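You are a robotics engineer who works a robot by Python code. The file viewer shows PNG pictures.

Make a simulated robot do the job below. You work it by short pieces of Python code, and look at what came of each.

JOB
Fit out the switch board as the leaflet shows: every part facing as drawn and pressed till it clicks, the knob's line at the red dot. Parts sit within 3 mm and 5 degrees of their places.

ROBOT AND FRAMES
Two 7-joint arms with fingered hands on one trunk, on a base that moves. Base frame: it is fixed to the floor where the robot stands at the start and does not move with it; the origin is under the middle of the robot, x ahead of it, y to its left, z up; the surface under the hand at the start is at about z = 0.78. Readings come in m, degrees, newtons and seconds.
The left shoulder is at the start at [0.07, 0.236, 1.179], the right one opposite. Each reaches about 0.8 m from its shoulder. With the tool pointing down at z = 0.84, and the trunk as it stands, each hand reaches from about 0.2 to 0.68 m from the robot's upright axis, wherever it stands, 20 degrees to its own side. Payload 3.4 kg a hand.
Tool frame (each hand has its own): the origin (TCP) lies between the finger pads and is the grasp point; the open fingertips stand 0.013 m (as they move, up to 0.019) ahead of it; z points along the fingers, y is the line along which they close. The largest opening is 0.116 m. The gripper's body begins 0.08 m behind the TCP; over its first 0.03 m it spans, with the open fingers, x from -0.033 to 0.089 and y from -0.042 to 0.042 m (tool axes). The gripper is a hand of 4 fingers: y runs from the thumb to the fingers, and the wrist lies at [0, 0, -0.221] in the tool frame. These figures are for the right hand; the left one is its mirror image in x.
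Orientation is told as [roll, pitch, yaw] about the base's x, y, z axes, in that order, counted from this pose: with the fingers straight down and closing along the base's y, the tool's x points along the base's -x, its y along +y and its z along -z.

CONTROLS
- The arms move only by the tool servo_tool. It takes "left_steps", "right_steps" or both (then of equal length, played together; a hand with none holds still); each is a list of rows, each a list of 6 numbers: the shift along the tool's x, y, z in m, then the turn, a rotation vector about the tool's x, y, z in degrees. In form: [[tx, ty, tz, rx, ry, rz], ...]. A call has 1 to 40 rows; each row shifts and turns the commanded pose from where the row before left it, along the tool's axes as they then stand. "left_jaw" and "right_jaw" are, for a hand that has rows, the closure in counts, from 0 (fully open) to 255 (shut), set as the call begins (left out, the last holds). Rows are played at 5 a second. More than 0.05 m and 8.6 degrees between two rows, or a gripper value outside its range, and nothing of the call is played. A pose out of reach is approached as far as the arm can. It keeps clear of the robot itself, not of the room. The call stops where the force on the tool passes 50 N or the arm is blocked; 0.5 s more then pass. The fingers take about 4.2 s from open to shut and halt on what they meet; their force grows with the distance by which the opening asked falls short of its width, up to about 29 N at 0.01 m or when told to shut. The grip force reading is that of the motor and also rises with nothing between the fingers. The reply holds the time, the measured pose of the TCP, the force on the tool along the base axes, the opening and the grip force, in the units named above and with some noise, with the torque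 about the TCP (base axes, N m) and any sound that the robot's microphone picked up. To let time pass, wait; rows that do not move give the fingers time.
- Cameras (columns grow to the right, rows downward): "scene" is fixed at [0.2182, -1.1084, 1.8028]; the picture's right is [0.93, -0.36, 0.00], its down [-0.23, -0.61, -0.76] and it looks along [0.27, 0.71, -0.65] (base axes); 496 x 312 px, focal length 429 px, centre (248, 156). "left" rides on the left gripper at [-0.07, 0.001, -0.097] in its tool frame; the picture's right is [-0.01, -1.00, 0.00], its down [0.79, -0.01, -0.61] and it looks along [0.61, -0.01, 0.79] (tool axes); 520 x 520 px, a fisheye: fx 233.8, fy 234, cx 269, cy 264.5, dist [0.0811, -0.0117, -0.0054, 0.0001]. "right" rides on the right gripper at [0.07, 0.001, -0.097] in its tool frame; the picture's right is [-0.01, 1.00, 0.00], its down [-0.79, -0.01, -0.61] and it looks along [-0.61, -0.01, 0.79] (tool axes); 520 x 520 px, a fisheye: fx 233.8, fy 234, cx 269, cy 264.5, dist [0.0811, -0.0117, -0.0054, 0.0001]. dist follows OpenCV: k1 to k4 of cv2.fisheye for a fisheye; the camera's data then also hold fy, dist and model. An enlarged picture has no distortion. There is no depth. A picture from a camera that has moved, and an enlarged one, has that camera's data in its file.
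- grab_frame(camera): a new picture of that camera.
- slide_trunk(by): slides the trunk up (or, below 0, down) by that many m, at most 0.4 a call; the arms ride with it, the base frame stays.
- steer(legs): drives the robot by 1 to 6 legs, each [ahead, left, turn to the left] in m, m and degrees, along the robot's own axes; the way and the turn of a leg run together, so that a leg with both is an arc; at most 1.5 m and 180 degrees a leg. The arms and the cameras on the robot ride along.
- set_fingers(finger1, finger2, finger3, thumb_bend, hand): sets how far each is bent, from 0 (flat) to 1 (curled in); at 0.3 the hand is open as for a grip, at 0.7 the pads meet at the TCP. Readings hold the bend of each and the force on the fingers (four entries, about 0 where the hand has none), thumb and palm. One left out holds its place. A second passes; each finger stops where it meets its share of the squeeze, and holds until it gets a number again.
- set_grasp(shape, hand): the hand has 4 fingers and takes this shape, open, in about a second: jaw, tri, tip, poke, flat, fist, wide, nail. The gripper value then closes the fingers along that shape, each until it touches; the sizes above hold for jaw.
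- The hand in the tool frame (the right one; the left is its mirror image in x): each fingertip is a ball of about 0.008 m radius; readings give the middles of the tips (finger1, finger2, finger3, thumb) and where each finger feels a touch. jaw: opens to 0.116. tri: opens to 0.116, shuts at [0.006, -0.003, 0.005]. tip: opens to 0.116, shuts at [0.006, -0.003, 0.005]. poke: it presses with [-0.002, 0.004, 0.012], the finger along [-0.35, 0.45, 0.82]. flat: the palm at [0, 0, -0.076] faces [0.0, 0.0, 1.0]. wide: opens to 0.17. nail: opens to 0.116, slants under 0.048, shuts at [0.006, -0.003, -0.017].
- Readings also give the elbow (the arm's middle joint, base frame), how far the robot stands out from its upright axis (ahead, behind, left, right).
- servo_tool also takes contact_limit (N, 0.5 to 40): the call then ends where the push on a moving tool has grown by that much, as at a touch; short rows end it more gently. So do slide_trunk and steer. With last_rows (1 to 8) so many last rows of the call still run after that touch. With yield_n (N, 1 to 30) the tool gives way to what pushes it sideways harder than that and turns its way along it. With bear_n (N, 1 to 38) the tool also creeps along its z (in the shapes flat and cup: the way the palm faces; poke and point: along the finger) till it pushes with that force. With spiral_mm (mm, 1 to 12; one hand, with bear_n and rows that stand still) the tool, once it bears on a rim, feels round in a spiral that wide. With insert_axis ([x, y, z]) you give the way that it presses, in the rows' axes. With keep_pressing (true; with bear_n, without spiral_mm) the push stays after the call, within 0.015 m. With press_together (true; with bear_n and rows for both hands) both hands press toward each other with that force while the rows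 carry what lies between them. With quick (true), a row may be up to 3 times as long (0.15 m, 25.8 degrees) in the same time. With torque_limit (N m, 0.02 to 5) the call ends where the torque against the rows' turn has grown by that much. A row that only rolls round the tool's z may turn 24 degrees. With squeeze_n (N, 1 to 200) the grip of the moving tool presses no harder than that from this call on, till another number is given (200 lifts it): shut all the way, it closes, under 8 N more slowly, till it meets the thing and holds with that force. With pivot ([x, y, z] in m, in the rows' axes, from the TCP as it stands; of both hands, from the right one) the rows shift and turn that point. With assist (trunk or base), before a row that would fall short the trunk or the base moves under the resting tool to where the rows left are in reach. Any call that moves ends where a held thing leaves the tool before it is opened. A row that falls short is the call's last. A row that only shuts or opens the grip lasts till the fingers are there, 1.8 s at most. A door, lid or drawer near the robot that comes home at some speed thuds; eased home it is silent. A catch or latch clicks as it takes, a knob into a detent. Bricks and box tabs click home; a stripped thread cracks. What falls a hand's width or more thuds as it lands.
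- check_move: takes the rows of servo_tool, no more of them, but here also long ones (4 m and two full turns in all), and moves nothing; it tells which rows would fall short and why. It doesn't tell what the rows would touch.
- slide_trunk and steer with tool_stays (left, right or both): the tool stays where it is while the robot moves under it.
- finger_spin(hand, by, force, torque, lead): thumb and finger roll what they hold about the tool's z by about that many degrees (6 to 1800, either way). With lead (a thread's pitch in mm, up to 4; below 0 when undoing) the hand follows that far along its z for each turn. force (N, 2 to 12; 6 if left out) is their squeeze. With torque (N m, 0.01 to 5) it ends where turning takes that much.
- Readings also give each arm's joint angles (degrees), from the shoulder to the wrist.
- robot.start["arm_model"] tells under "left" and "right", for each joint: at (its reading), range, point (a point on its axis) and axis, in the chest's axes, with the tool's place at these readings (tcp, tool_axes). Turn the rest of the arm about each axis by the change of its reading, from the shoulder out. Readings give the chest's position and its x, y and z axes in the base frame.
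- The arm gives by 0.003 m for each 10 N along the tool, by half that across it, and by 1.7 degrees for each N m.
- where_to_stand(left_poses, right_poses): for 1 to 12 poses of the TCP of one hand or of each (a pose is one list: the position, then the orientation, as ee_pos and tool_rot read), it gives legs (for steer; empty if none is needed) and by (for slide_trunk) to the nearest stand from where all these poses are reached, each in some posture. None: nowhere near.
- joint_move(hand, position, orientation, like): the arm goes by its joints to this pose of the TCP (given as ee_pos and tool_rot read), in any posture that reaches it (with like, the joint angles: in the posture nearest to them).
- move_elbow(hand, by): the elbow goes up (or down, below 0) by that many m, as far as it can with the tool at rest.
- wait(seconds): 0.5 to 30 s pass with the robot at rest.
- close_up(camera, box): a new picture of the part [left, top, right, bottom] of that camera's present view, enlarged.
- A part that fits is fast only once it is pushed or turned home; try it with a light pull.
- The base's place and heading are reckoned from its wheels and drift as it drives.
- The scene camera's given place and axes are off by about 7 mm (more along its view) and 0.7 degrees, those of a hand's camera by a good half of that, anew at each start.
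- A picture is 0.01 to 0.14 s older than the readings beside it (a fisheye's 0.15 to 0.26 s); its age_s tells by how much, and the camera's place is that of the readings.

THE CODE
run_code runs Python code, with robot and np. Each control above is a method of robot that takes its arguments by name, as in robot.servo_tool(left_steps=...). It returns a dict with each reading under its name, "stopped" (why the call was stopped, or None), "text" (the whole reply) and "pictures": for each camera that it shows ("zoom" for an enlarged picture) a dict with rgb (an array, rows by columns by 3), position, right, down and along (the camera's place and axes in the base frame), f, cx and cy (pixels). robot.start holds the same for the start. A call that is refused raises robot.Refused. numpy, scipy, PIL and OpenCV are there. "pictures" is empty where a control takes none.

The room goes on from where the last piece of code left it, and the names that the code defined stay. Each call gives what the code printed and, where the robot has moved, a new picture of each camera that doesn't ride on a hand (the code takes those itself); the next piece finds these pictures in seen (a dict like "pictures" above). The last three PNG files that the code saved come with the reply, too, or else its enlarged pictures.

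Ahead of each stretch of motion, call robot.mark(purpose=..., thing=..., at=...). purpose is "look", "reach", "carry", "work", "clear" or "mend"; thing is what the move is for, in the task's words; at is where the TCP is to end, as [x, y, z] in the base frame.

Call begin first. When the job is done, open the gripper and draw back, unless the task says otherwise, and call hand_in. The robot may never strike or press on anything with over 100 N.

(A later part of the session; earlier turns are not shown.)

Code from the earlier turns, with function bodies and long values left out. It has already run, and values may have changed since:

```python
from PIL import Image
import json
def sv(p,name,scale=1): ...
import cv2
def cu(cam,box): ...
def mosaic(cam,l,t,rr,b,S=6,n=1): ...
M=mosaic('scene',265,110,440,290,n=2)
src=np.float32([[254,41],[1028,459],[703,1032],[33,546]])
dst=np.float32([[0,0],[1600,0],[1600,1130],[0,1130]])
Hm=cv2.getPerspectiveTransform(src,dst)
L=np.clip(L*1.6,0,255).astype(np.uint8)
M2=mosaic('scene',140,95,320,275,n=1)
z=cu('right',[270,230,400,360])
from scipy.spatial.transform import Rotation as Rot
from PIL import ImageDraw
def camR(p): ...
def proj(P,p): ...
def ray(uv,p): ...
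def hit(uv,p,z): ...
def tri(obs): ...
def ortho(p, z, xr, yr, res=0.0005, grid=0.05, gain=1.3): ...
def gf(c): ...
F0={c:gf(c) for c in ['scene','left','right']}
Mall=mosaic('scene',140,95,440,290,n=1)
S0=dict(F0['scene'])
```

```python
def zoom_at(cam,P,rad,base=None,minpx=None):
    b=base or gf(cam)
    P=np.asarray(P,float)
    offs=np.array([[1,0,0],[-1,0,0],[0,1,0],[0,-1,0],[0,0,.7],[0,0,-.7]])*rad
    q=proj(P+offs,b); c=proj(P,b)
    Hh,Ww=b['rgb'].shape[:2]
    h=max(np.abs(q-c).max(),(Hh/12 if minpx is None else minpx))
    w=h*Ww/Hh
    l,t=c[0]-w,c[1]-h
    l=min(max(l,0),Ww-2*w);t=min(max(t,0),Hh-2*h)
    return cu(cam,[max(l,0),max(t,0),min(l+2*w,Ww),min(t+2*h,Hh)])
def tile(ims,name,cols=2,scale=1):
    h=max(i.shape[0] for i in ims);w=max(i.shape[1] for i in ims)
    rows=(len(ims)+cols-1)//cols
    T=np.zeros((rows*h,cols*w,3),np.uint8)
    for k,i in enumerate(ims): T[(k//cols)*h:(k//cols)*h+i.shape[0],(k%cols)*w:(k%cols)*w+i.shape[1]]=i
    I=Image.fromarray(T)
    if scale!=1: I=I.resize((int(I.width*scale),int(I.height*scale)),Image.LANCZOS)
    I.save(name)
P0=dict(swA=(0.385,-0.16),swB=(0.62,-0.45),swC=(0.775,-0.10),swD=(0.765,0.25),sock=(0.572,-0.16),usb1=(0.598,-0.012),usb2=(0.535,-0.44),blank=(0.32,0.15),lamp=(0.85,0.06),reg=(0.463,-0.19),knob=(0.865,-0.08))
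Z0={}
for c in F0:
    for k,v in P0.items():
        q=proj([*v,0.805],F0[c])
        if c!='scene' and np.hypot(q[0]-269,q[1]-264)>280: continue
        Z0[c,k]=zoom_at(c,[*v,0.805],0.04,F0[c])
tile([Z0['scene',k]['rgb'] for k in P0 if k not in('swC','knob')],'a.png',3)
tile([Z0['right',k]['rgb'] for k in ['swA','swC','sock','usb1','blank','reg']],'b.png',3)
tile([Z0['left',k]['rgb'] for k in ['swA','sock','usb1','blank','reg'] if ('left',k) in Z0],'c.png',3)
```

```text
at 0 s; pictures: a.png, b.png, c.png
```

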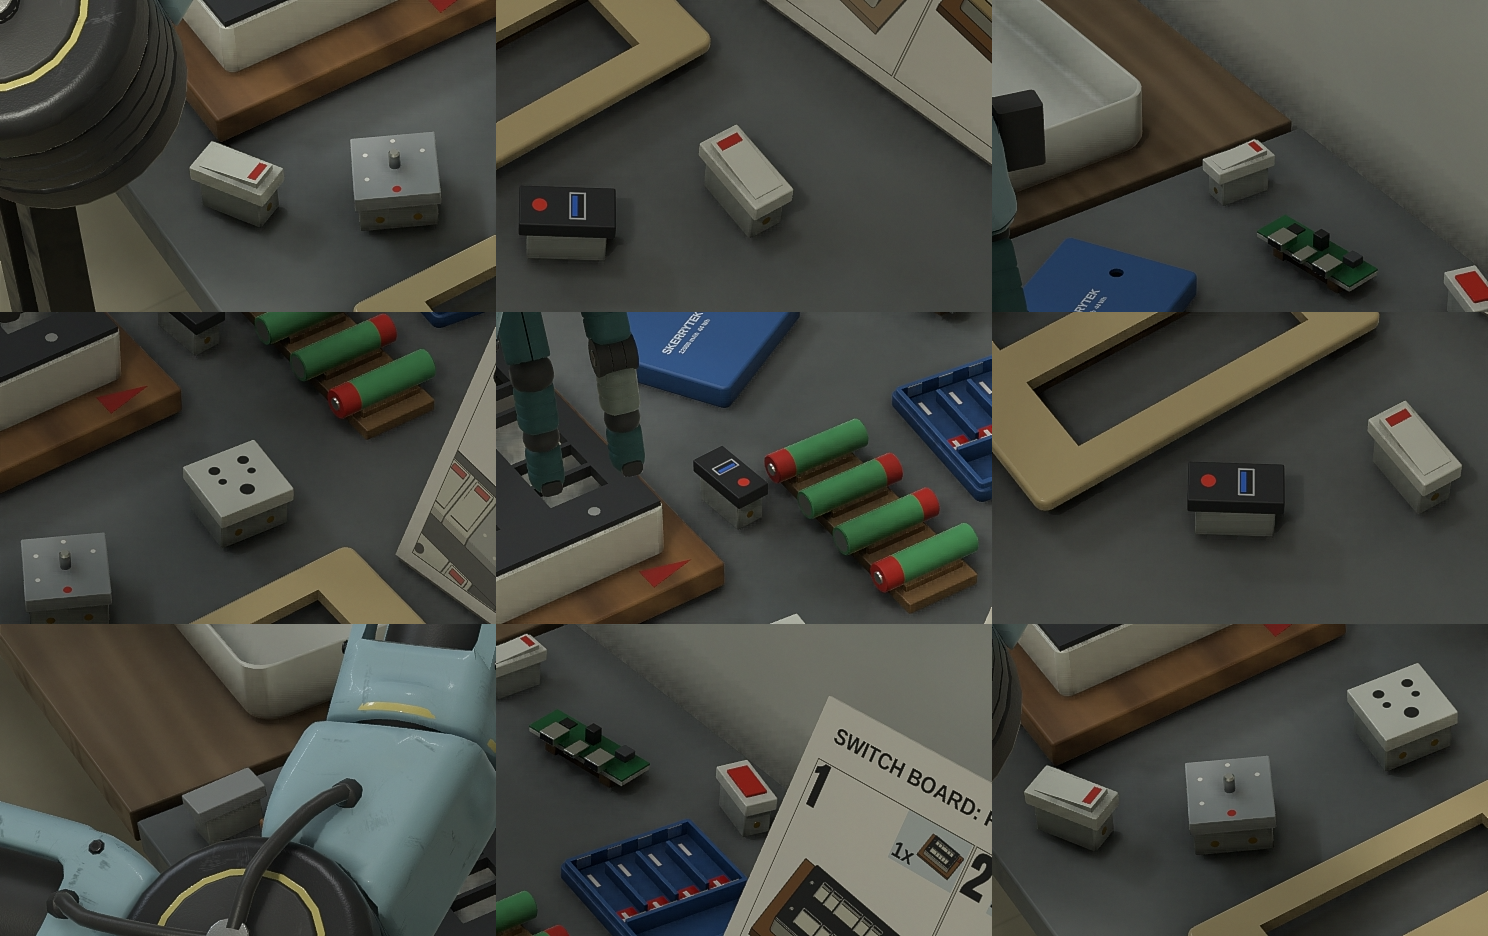

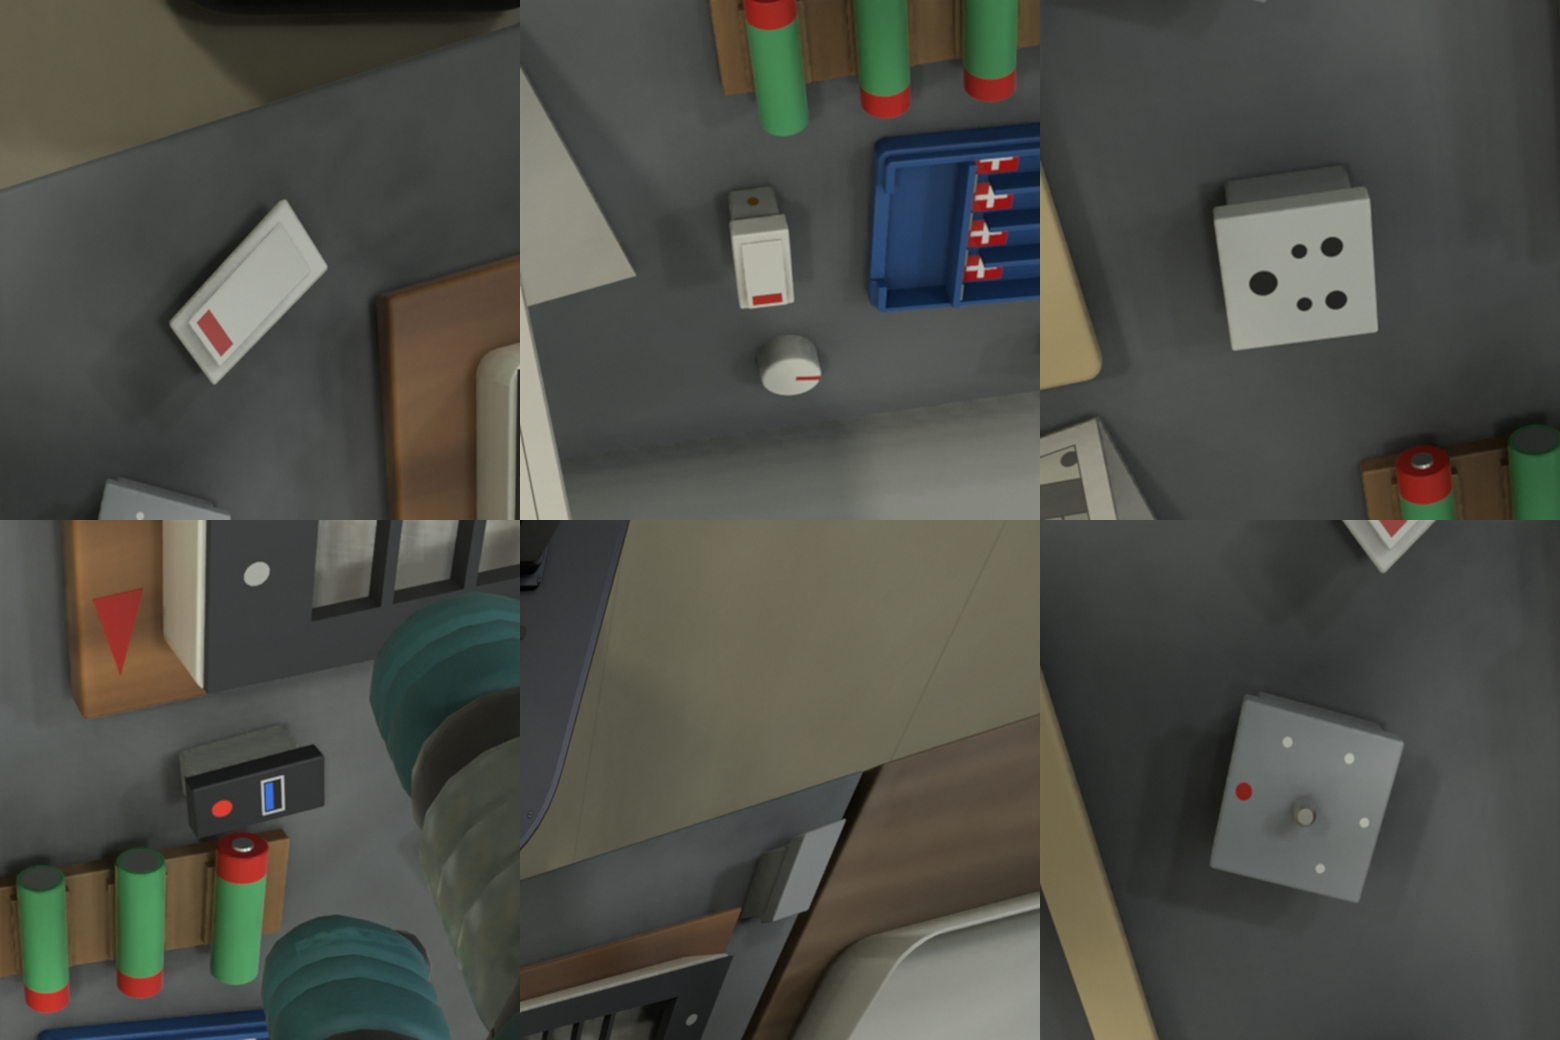

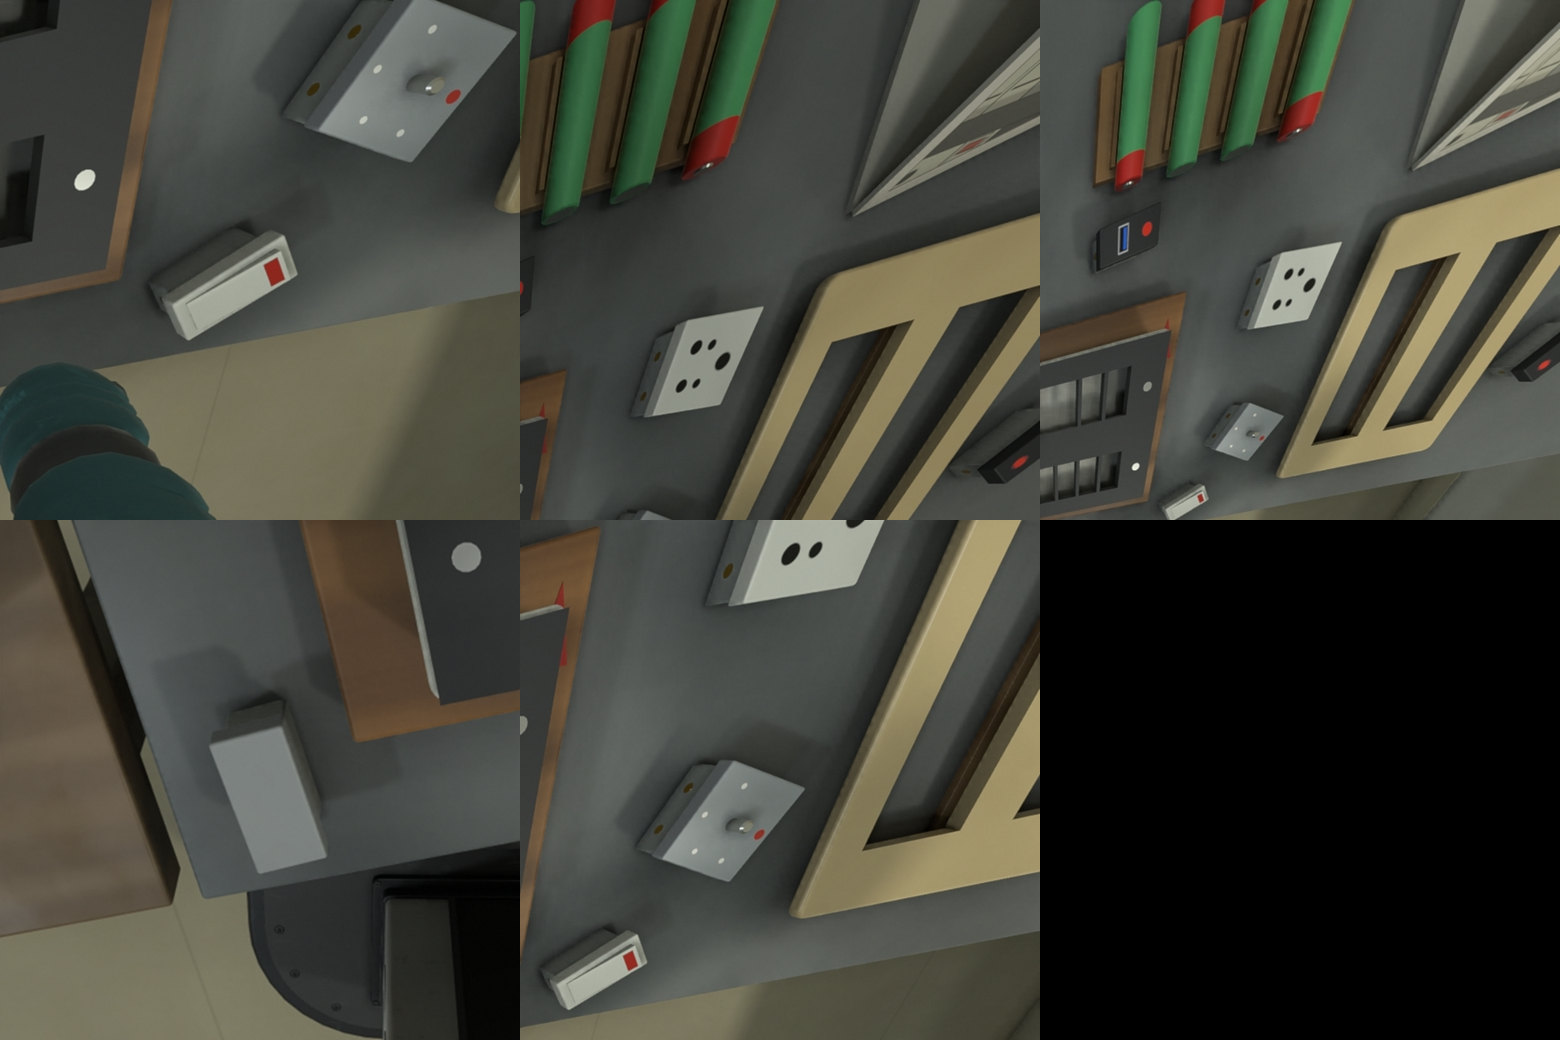

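```python
np.set_printoptions(precision=4,suppress=True,linewidth=160)
OB={'reg':[((397,189),Z0['scene','swA']),((204,271),Z0['right','reg']),((453,97),Z0['left','swA'])],
'sock':[((247,177),Z0['scene','sock']),((223,283),Z0['right','sock']),((202,361),Z0['left','sock'])],
'usb1':[((247.5,170),Z0['scene','usb1']),((222,288),Z0['right','usb1']),((107,229),Z0['left','usb1'])],
'screw':[((98,199),Z0['scene','usb1']),((257,53),Z0['right','usb1']),((107,387),Z0['left','usb1'])],
'swA':[((257,172),Z0['scene','swA']),((215,333),Z0['right','swA']),((274,271),Z0['left','swA'])],
'usb2':[((44,204),Z0['scene','swB']),((500,461),Z0['left','sock'])],
'leafcorner':[((396,240),Z0['scene','sock']),((58,419),Z0['right','sock']),((333,215),Z0['left','sock'])],
}
for k,o in OB.items():
    print(k,tri(o), tri(o[1:]) if len(o)>2 else '')
# wall, legs
print('wall',hit((60,462),Z0['right','swC'],0.78),hit((500,394),Z0['right','swC'],0.78))
print('knob',hit((270,375),Z0['right','swC'],0.794))
print('leaf back',hit((115,274),Z0['right','swC'],0.78))
print('leg',hit((172,280),F0['scene'],0),hit((163,271),F0['scene'],0))
z=cu('scene',[60,190,250,310]);sv(z,'a.png',2);ZL=z
z=cu('scene',[0,0,250,157]);sv(z,'b.png',2)
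print(tri([((265+254/6,110+41/6),F0['scene']),((290,415),F0['right'])]))
```

```text
reg (array([ 0.4576, -0.2093,  0.807 ]), [6.5, 4.6, 5.4]) (array([ 0.4602, -0.2059,  0.8145]), [2.4, 2.4])
sock (array([ 0.572 , -0.173 ,  0.8087]), [7.4, 4.3, 5.3]) (array([ 0.5735, -0.1703,  0.8148]), [2.2, 2.2])
usb1 (array([ 0.5994, -0.0225,  0.8101]), [8.0, 4.6, 5.8]) (array([ 0.601 , -0.0211,  0.8163]), [2.6, 2.6])
screw (array([ 0.501 , -0.0479,  0.8386]), [7.7, 5.2, 5.4]) (array([ 0.5035, -0.0463,  0.8452]), [2.5, 2.5])
swA (array([ 0.3919, -0.1738,  0.8091]), [6.5, 5.1, 5.9]) (array([ 0.3958, -0.1707,  0.8175]), [2.8, 2.8])
usb2 (array([ 0.5224, -0.4431,  0.8084]), [4.7, 4.7]) 
leafcorner (array([ 0.6378, -0.2257,  0.7858]), [6.6, 3.9, 5.1]) (array([ 0.6382, -0.2226,  0.792 ]), [2.4, 2.4])
wall [ 0.9625 -0.1699  0.78  ] [0.9088 0.0411 0.78  ]
knob [ 0.8739 -0.0763  0.794 ]
leaf back [ 0.8202 -0.1487  0.78  ]
leg [0.2977 0.1312 0.    ] [0.268  0.1971 0.    ]
(array([ 0.7702, -0.1697,  1.0446]), [1.5, 1.5])
at 0 s; pictures: a.png, b.png
```

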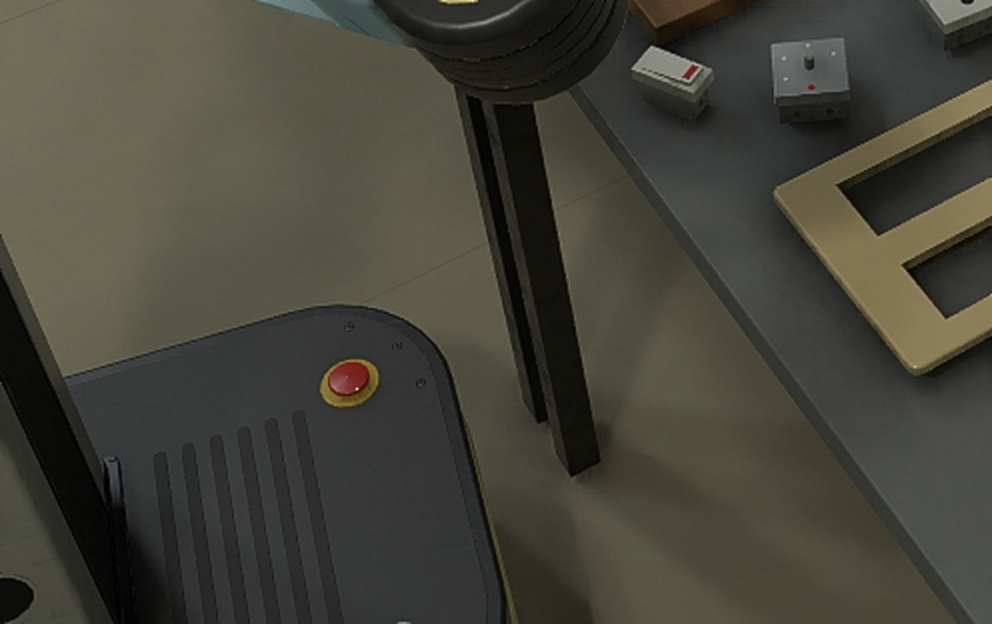

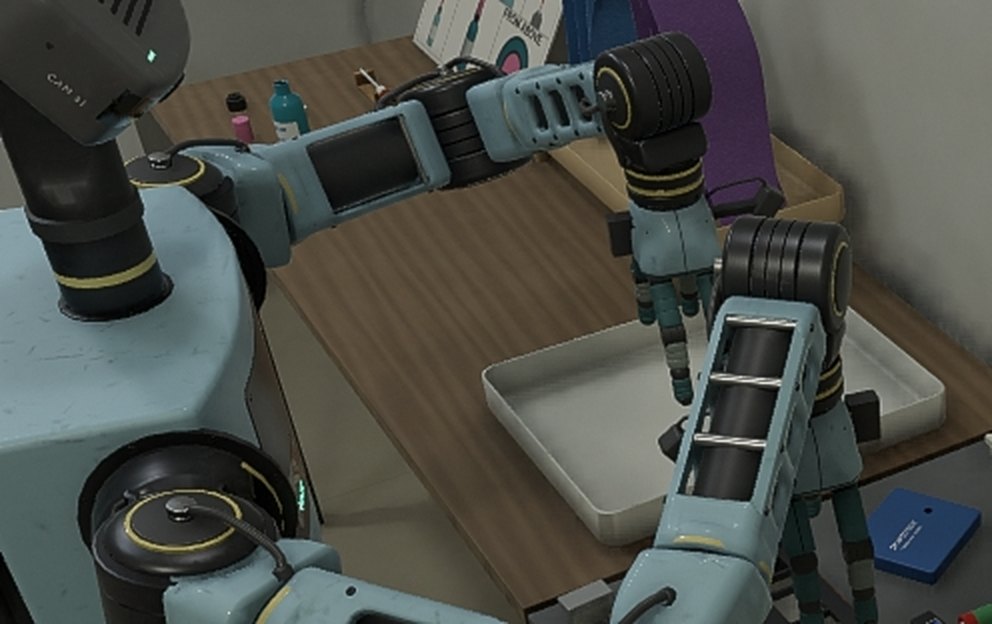

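```python
ZR=cu('right',[300,80,490,270])
print('estop',tri([((349/2,380/2),ZL),((282/2,398/2),ZR)]))
for uv in [(70,378),(340,306),(430,340),(465,420),(505,620)]:
    print(hit((uv[0]/2,uv[1]/2),ZL,0.27))
for uv in [(80,500),(250,497),(355,385),(460,10),(5,380)]:
    print(hit((uv[0]/2,uv[1]/2),ZR,0.27))
R0=np.diag([-1.,1,-1])
def Rof(rpy): return Rot.from_euler('xyz',rpy,degrees=True).as_matrix()@R0
def rpyof(R): return Rot.from_matrix(R@R0.T).as_euler('xyz',degrees=True)
def Rz(a): return Rot.from_euler('z',a,degrees=True).as_matrix()
def Ry(a): return Rot.from_euler('y',a,degrees=True).as_matrix()
def Rx(a): return Rot.from_euler('x',a,degrees=True).as_matrix()
Lp=[[0.765,0.25,0.81,0,0,13],[0.775,-0.1,0.81,0,0,13],[0.83,0.05,0.81,0,0,180],[0.855,-0.08,0.80,0,0,180],[0.475,0.097,0.87,0,0,13],[0.495,0.0,0.87,0,0,103],[0.42,0.015,0.87,0,0,103],[0.32,0.15,0.81,0,0,13]]
Rp=[[0.385,-0.16,0.81,0,0,128],[0.62,-0.45,0.81,0,0,101],[0.535,-0.44,0.81,0,0,158],[0.408,0.07,0.87,0,0,103],[0.486,0.042,0.87,0,0,103],[0.43,-0.03,0.87,0,0,193]]
r=robot.where_to_stand(left_poses=Lp,right_poses=Rp);print(r['text'])
r=robot.where_to_stand(left_poses=Lp);print(r['text'])
r=robot.where_to_stand(left_poses=Lp[:-1]);print(r['text'])
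r=robot.where_to_stand(right_poses=Rp);print(r['text'])
r=robot.check_move(right_steps=[[0.06,0.04,0.25,0,0,-128]]);print(r)
```

```text
estop (array([0.1204, 0.1381, 0.2172]), [1.3, 1.3])
[-0.0887  0.1792  0.27  ]
[0.1292 0.1737 0.27  ]
[0.1939 0.1118 0.27  ]
[0.2061 0.0236 0.27  ]
[ 0.2003 -0.1615  0.27  ]
[ 0.2137 -0.112   0.27  ]
[0.2131 0.1053 0.27  ]
[0.1248 0.202  0.27  ]
[-0.0853  0.2079  0.27  ]
[ 0.1175 -0.2061  0.27  ]
legs: None
by: None
legs: [[0.3, -0.375, 0.0], [0.0, 0.0, -30.0]]
by: -0.2
legs: [[0.3, -0.375, 0.0], [0.0, 0.0, -30.0]]
by: -0.2
legs: [[0.15, -0.15, 0.0], [0.0, 0.0, 15.0]]
by: 0.0
{'stopped': None, 'text': 'every row is in reach\nright fingertips at the last pose, as now bent (base frame): [[0.344, -0.217, 0.814], [0.321, -0.187, 0.814], [0.425, -0.106, 0.814], [0.448, -0.135, 0.814]]', 'every row is in reach': '', 'right fingertips at the last pose, as now bent (base frame)': [[0.344, -0.217, 0.814], [0.321, -0.187, 0.814], [0.425, -0.106, 0.814], [0.448, -0.135, 0.814]], 'pictures': {}}
at 0 s; pictures: scene, 101_zoom.png
```

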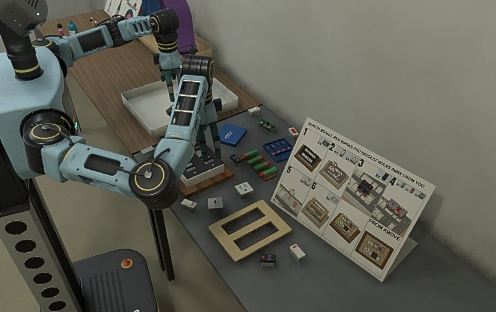

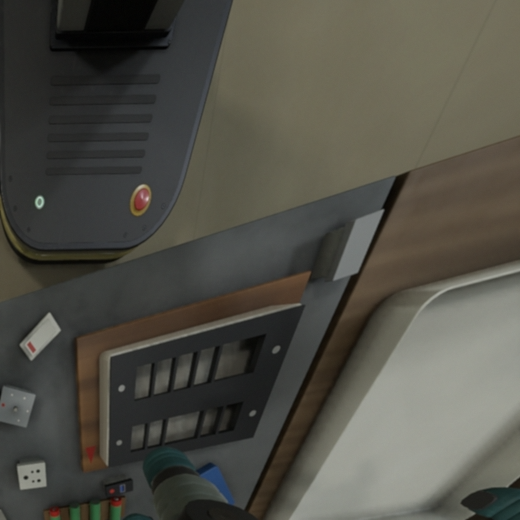

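```python
from scipy.spatial.transform import Slerp
from scipy.optimize import least_squares
LAST=dict(robot.start); LOG=[]
CAMOFF={'right':np.array([0.07,0.001,-0.097]),'left':np.array([-0.07,0.001,-0.097])}
def upd(r):
    for k,v in r.items():
        if k!='pictures': LAST[k]=v
    return r
def pose(h): return np.array(LAST[h+'_ee_pos'],float),Rof(LAST[h+'_tool_rot'])
def rows_from(p0,R0_,Ps,Rs):
    rows=[];p,R=p0,R0_
    for q,Q in zip(Ps,Rs):
        rows.append([*(R.T@(q-p)),*Rot.from_matrix(R.T@Q).as_rotvec(degrees=True)]);p,R=q,Q
    return [[float(x) for x in r] for r in rows]
def path(p0,R0_,wps,step=0.035,astep=8.0,blend=0.04,ease=True):
    # wps: list of (pos,R); dense polyline, corners rounded, then timed
    P=[p0]+[np.array(w[0],float) for w in wps];Rs=[R0_]+[w[1] for w in wps]
    T=[0]
    for i in range(1,len(P)):
        T.append(T[-1]+max(np.linalg.norm(P[i]-P[i-1])/step,np.degrees(Rot.from_matrix(Rs[i-1].T@Rs[i]).magnitude())/astep,1e-3))
    T=np.array(T);P=np.array(P);sl=Slerp(T,Rot.from_matrix(np.array(Rs)))
    n=int(np.ceil(T[-1]+(1.0 if ease and T[-1]>1.2 else 0)))
    w=np.ones(n)
    if ease and T[-1]>1.2: w[0]=w[-1]=0.5
    ts=np.minimum(np.cumsum(w)/w.sum()*T[-1],T[-1])
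    f=lambda t:np.array([np.interp(t,T,P[:,k]) for k in range(3)])
    Ps=[]
    for t in ts:
        hw=min(0.8,t,T[-1]-t) if blend else 0
        Ps.append(np.mean([f(t+d*hw) for d in np.linspace(-1,1,9)],0))
    return Ps,[sl(t).as_matrix() for t in ts]
def show(r,h):
    s='t=%.1f %s pos %s rot %s F %s w %.4f g %.1f'%(r['time_s'],h,r[h+'_ee_pos'],r[h+'_tool_rot'],r[h+'_contact_force'],r[h+'_width'],r[h+'_grasp_force'])
    known=set(robot.start.keys())
    ex={k:v for k,v in r.items() if k not in known}
    print(s,'| stopped:',r['stopped'],ex)
def mkrows(h,wps,**k):
    p0,Ra=pose(h);Ps,Rs=path(p0,Ra,wps,**k);return rows_from(p0,Ra,Ps,Rs)
def go(h,wps,jaw=None,step=0.035,astep=8.0,check=True,hold=0,ease=True,**kw):
    rows=mkrows(h,wps,step=step,astep=astep,ease=ease)+[[0.]*6]*hold
    if check:
        c=robot.check_move(**{h+'_steps':rows})
        if 'every row is in reach' not in c['text']: print(c['text']); raise Exception('not in reach')
    a={h+'_steps':rows}
    if jaw is not None: a[h+'_jaw']=int(jaw)
    r=upd(robot.servo_tool(**a,**kw));show(r,h);LOG.append(r);return r
def Rtool(h,camdir,tilt):
    # camdir: base direction (deg) of the camera side; tilt: wrist leans to the camera side
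    psi=camdir-180 if h=='right' else camdir
    return Rz(camdir)@Ry(tilt)@Rz(psi-camdir)@R0
PIN={'right':np.array([0.019,0,0.011]),'left':np.array([-0.019,0,0.011])}
Rg=Rtool('right',218,15); print(rpyof(Rg),Rg)
tgt=np.array([0.383,-0.16,0.809+0.075])-Rg@PIN['right']
robot.mark(purpose='reach',thing='switch',at=[float(x) for x in tgt-[0,0,0.075]])
r=upd(robot.set_grasp(shape='tip',hand='right'));print(r['right_fingertips'])
r=go('right',[(tgt,Rg)],jaw=105)
print(r['text'],r['pictures'].keys())
p=gf('right');sv(p,'a.png',2);print(p['position'],pose('right')[0]+pose('right')[1]@CAMOFF['right'])
sv(cu('scene',[130,130,260,212]),'b.png',2)
```

```text
[  0. -15.  38.] [[-0.7612 -0.6157  0.204 ]
 [-0.5947  0.788   0.1593]
 [-0.2588 -0.     -0.9659]]
[[0.0186, 0.0659, 0.0049], [-0.0187, 0.066, 0.0047], [-0.0184, -0.0657, 0.0051], [0.0189, -0.0654, 0.0053]]
t=3.6 right pos [0.3941, -0.1503, 0.9011] rot [0.1, -15.0, 37.9] F [0.2, -0.1, 0.2] w 0.0693 g 0.0 | stopped: None {"right joints allow a turn about the tool's z of": [50.0, -300.0]}
time_s: 3.6
left_ee_pos: [0.4355, 0.1179, 1.0639]
left_tool_rot: [0.1, 0.1, 0.0]
left_contact_force: [0.0, -0.1, -1.1]
left_ft_torque: [-0.05, -0.03, 0.02]
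left_width: 0.1157
left_grasp_force: 0.0
left_shape: jaw
left_bend: [0.3, 0.3, 0.3, 0.3]
left_finger forces: [0.1, 0.1, 0.0, 0.0, 0.1, 0.0]
left_fingertips: [[-0.0189, 0.0653, 0.0049], [0.0186, 0.0663, 0.0056], [0.0197, -0.0659, 0.0046], [-0.0186, -0.0662, 0.0054]]
left_joint angles: [84.3, 34.8, -64.2, 105.5, -88.6, 113.0, -20.1]
left_elbow: [0.3091, 0.3738, 1.1674]
right_ee_pos: [0.3941, -0.1503, 0.9011]
right_tool_rot: [0.1, -15.0, 37.9]
right_contact_force: [0.2, -0.1, 0.2]
right_ft_torque: [0.02, 0.0, 0.02]
right_width: 0.0693
right_grasp_force: 0.0
right_shape: tip
right_bend: [0.46, 0.46, 0.46, 0.46]
right_finger forces: [0.0, 0.0, 0.1, 0.1, 0.1, 0.0]
right_fingertips: [[0.0187, 0.0426, 0.0047], [-0.0188, 0.0419, 0.0046], [-0.0186, -0.0414, 0.0052], [0.0197, -0.0416, 0.0056]]
right_joint angles: [64.4, 60.6, -76.6, 132.1, -113.4, 78.6, 122.7]
right_elbow: [0.2113, -0.4644, 1.1127]
right joints allow a turn about the tool's z of: [50.0, -300.0]
trunk travel left (down, up): [-0.685, 0.255]
robot x, y, heading: [0.0014, -0.001, 0.1]
stands out: [0.53, 0.263, 0.442, 0.526]
chest position: [0.0026, -0.0005, 1.1784]
chest axes: [[1.0, 0.0, -0.0025], [0.0, 1.0, 0.0004], [0.0025, -0.0004, 1.0]] dict_keys([])
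[ 0.3207 -0.2065  0.9749] [ 0.3204 -0.2066  0.9767]
at 4 s; pictures: scene, a.png, b.png
```

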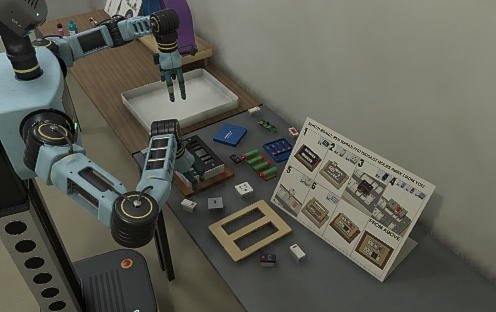

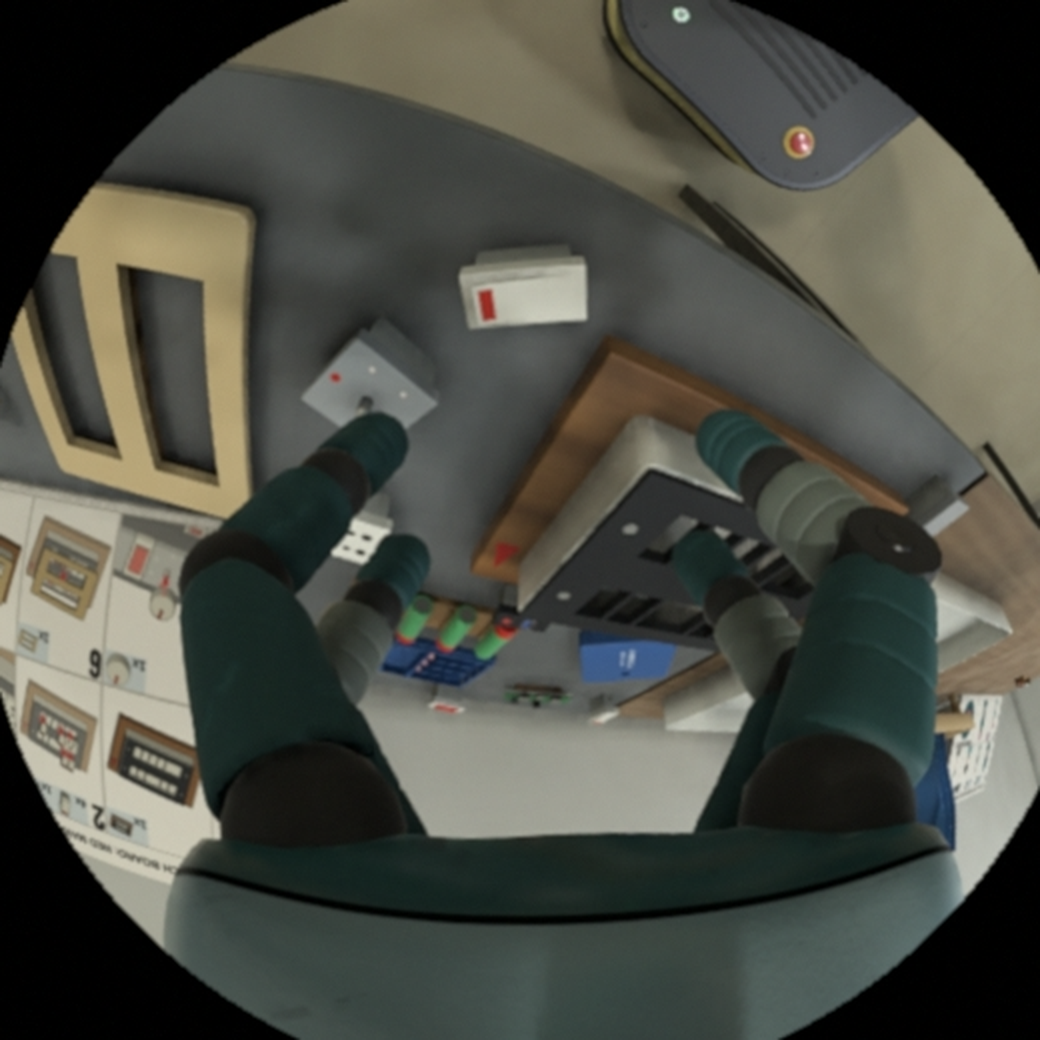

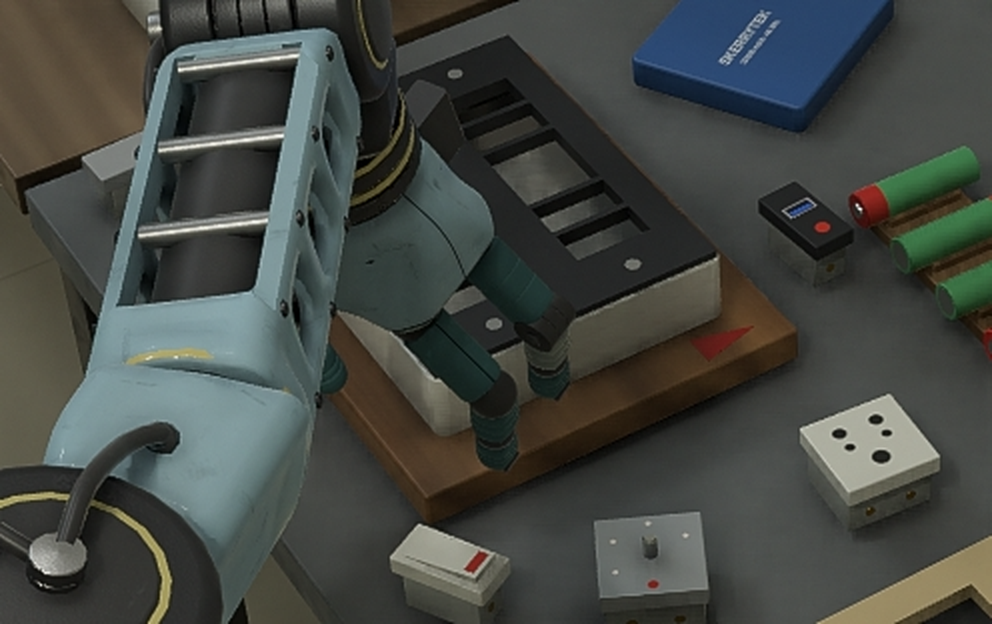

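```python
PIN={'right':np.array([0.019,0,0.005]),'left':np.array([-0.019,0,0.005])}
def tag(p,c): p['cam']=c; return p
_cu=cu
def cu(cam,box): return tag(_cu(cam,box),cam)
def gf(c): return tag(robot.grab_frame(camera=c)['pictures'][c],c)
for (c,k),v in Z0.items(): tag(v,c)
for c in F0: tag(F0[c],c)
tag(ZR,'right')
F1={c:gf(c) for c in F0}
for p,rr,h in [(F0['right'],robot.start,'right'),(F1['right'],LAST,'right'),(F0['left'],robot.start,'left'),(F1['left'],LAST,'left')]:
    Rt=Rof(rr[h+'_tool_rot']); print(h,Rt.T@(p['position']-np.array(rr[h+'_ee_pos'])),Rot.from_matrix(Rt.T@camR(p)).as_rotvec(degrees=True))
Z1={}
for k in ['swA','reg']: Z1['right',k]=zoom_at('right',[*P0[k],0.80],0.032,F1['right'])
Z1['right','b']=zoom_at('right',[0.45,-0.02,0.84],0.07,F1['right'])
for i,P in enumerate([(0.49,0.0),(0.475,0.08),(0.425,-0.015),(0.405,0.065)]):
    Z1['left','b%d'%i]=zoom_at('left',[*P,0.843],0.055,F1['left'])
Z1['scene','b']=zoom_at('scene',[0.47,0.02,0.84],0.04,F1['scene'])
tile([Z1['right',k]['rgb'] for k in ['swA','reg']],'a.png',2,1.6)
tile([Z1['left','b%d'%i]['rgb'] for i in [1,0,3,2]],'b.png',2,1.3)
tile([Z1['right','b']['rgb'],Z1['scene','b']['rgb']],'c.png',2,1.6)
```

```text
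right [ 0.07    0.0032 -0.0962] [-29.2503 -29.3753  87.0594]
right [ 0.0702  0.0009 -0.0952] [-29.0616 -29.3713  87.0772]
left [-0.0711  0.0014 -0.0987] [-29.2202  29.4248 -86.9888]
left [-0.071   0.0014 -0.0987] [-29.2036  29.3656 -87.0017]
at 4 s; pictures: a.png, b.png, c.png
```

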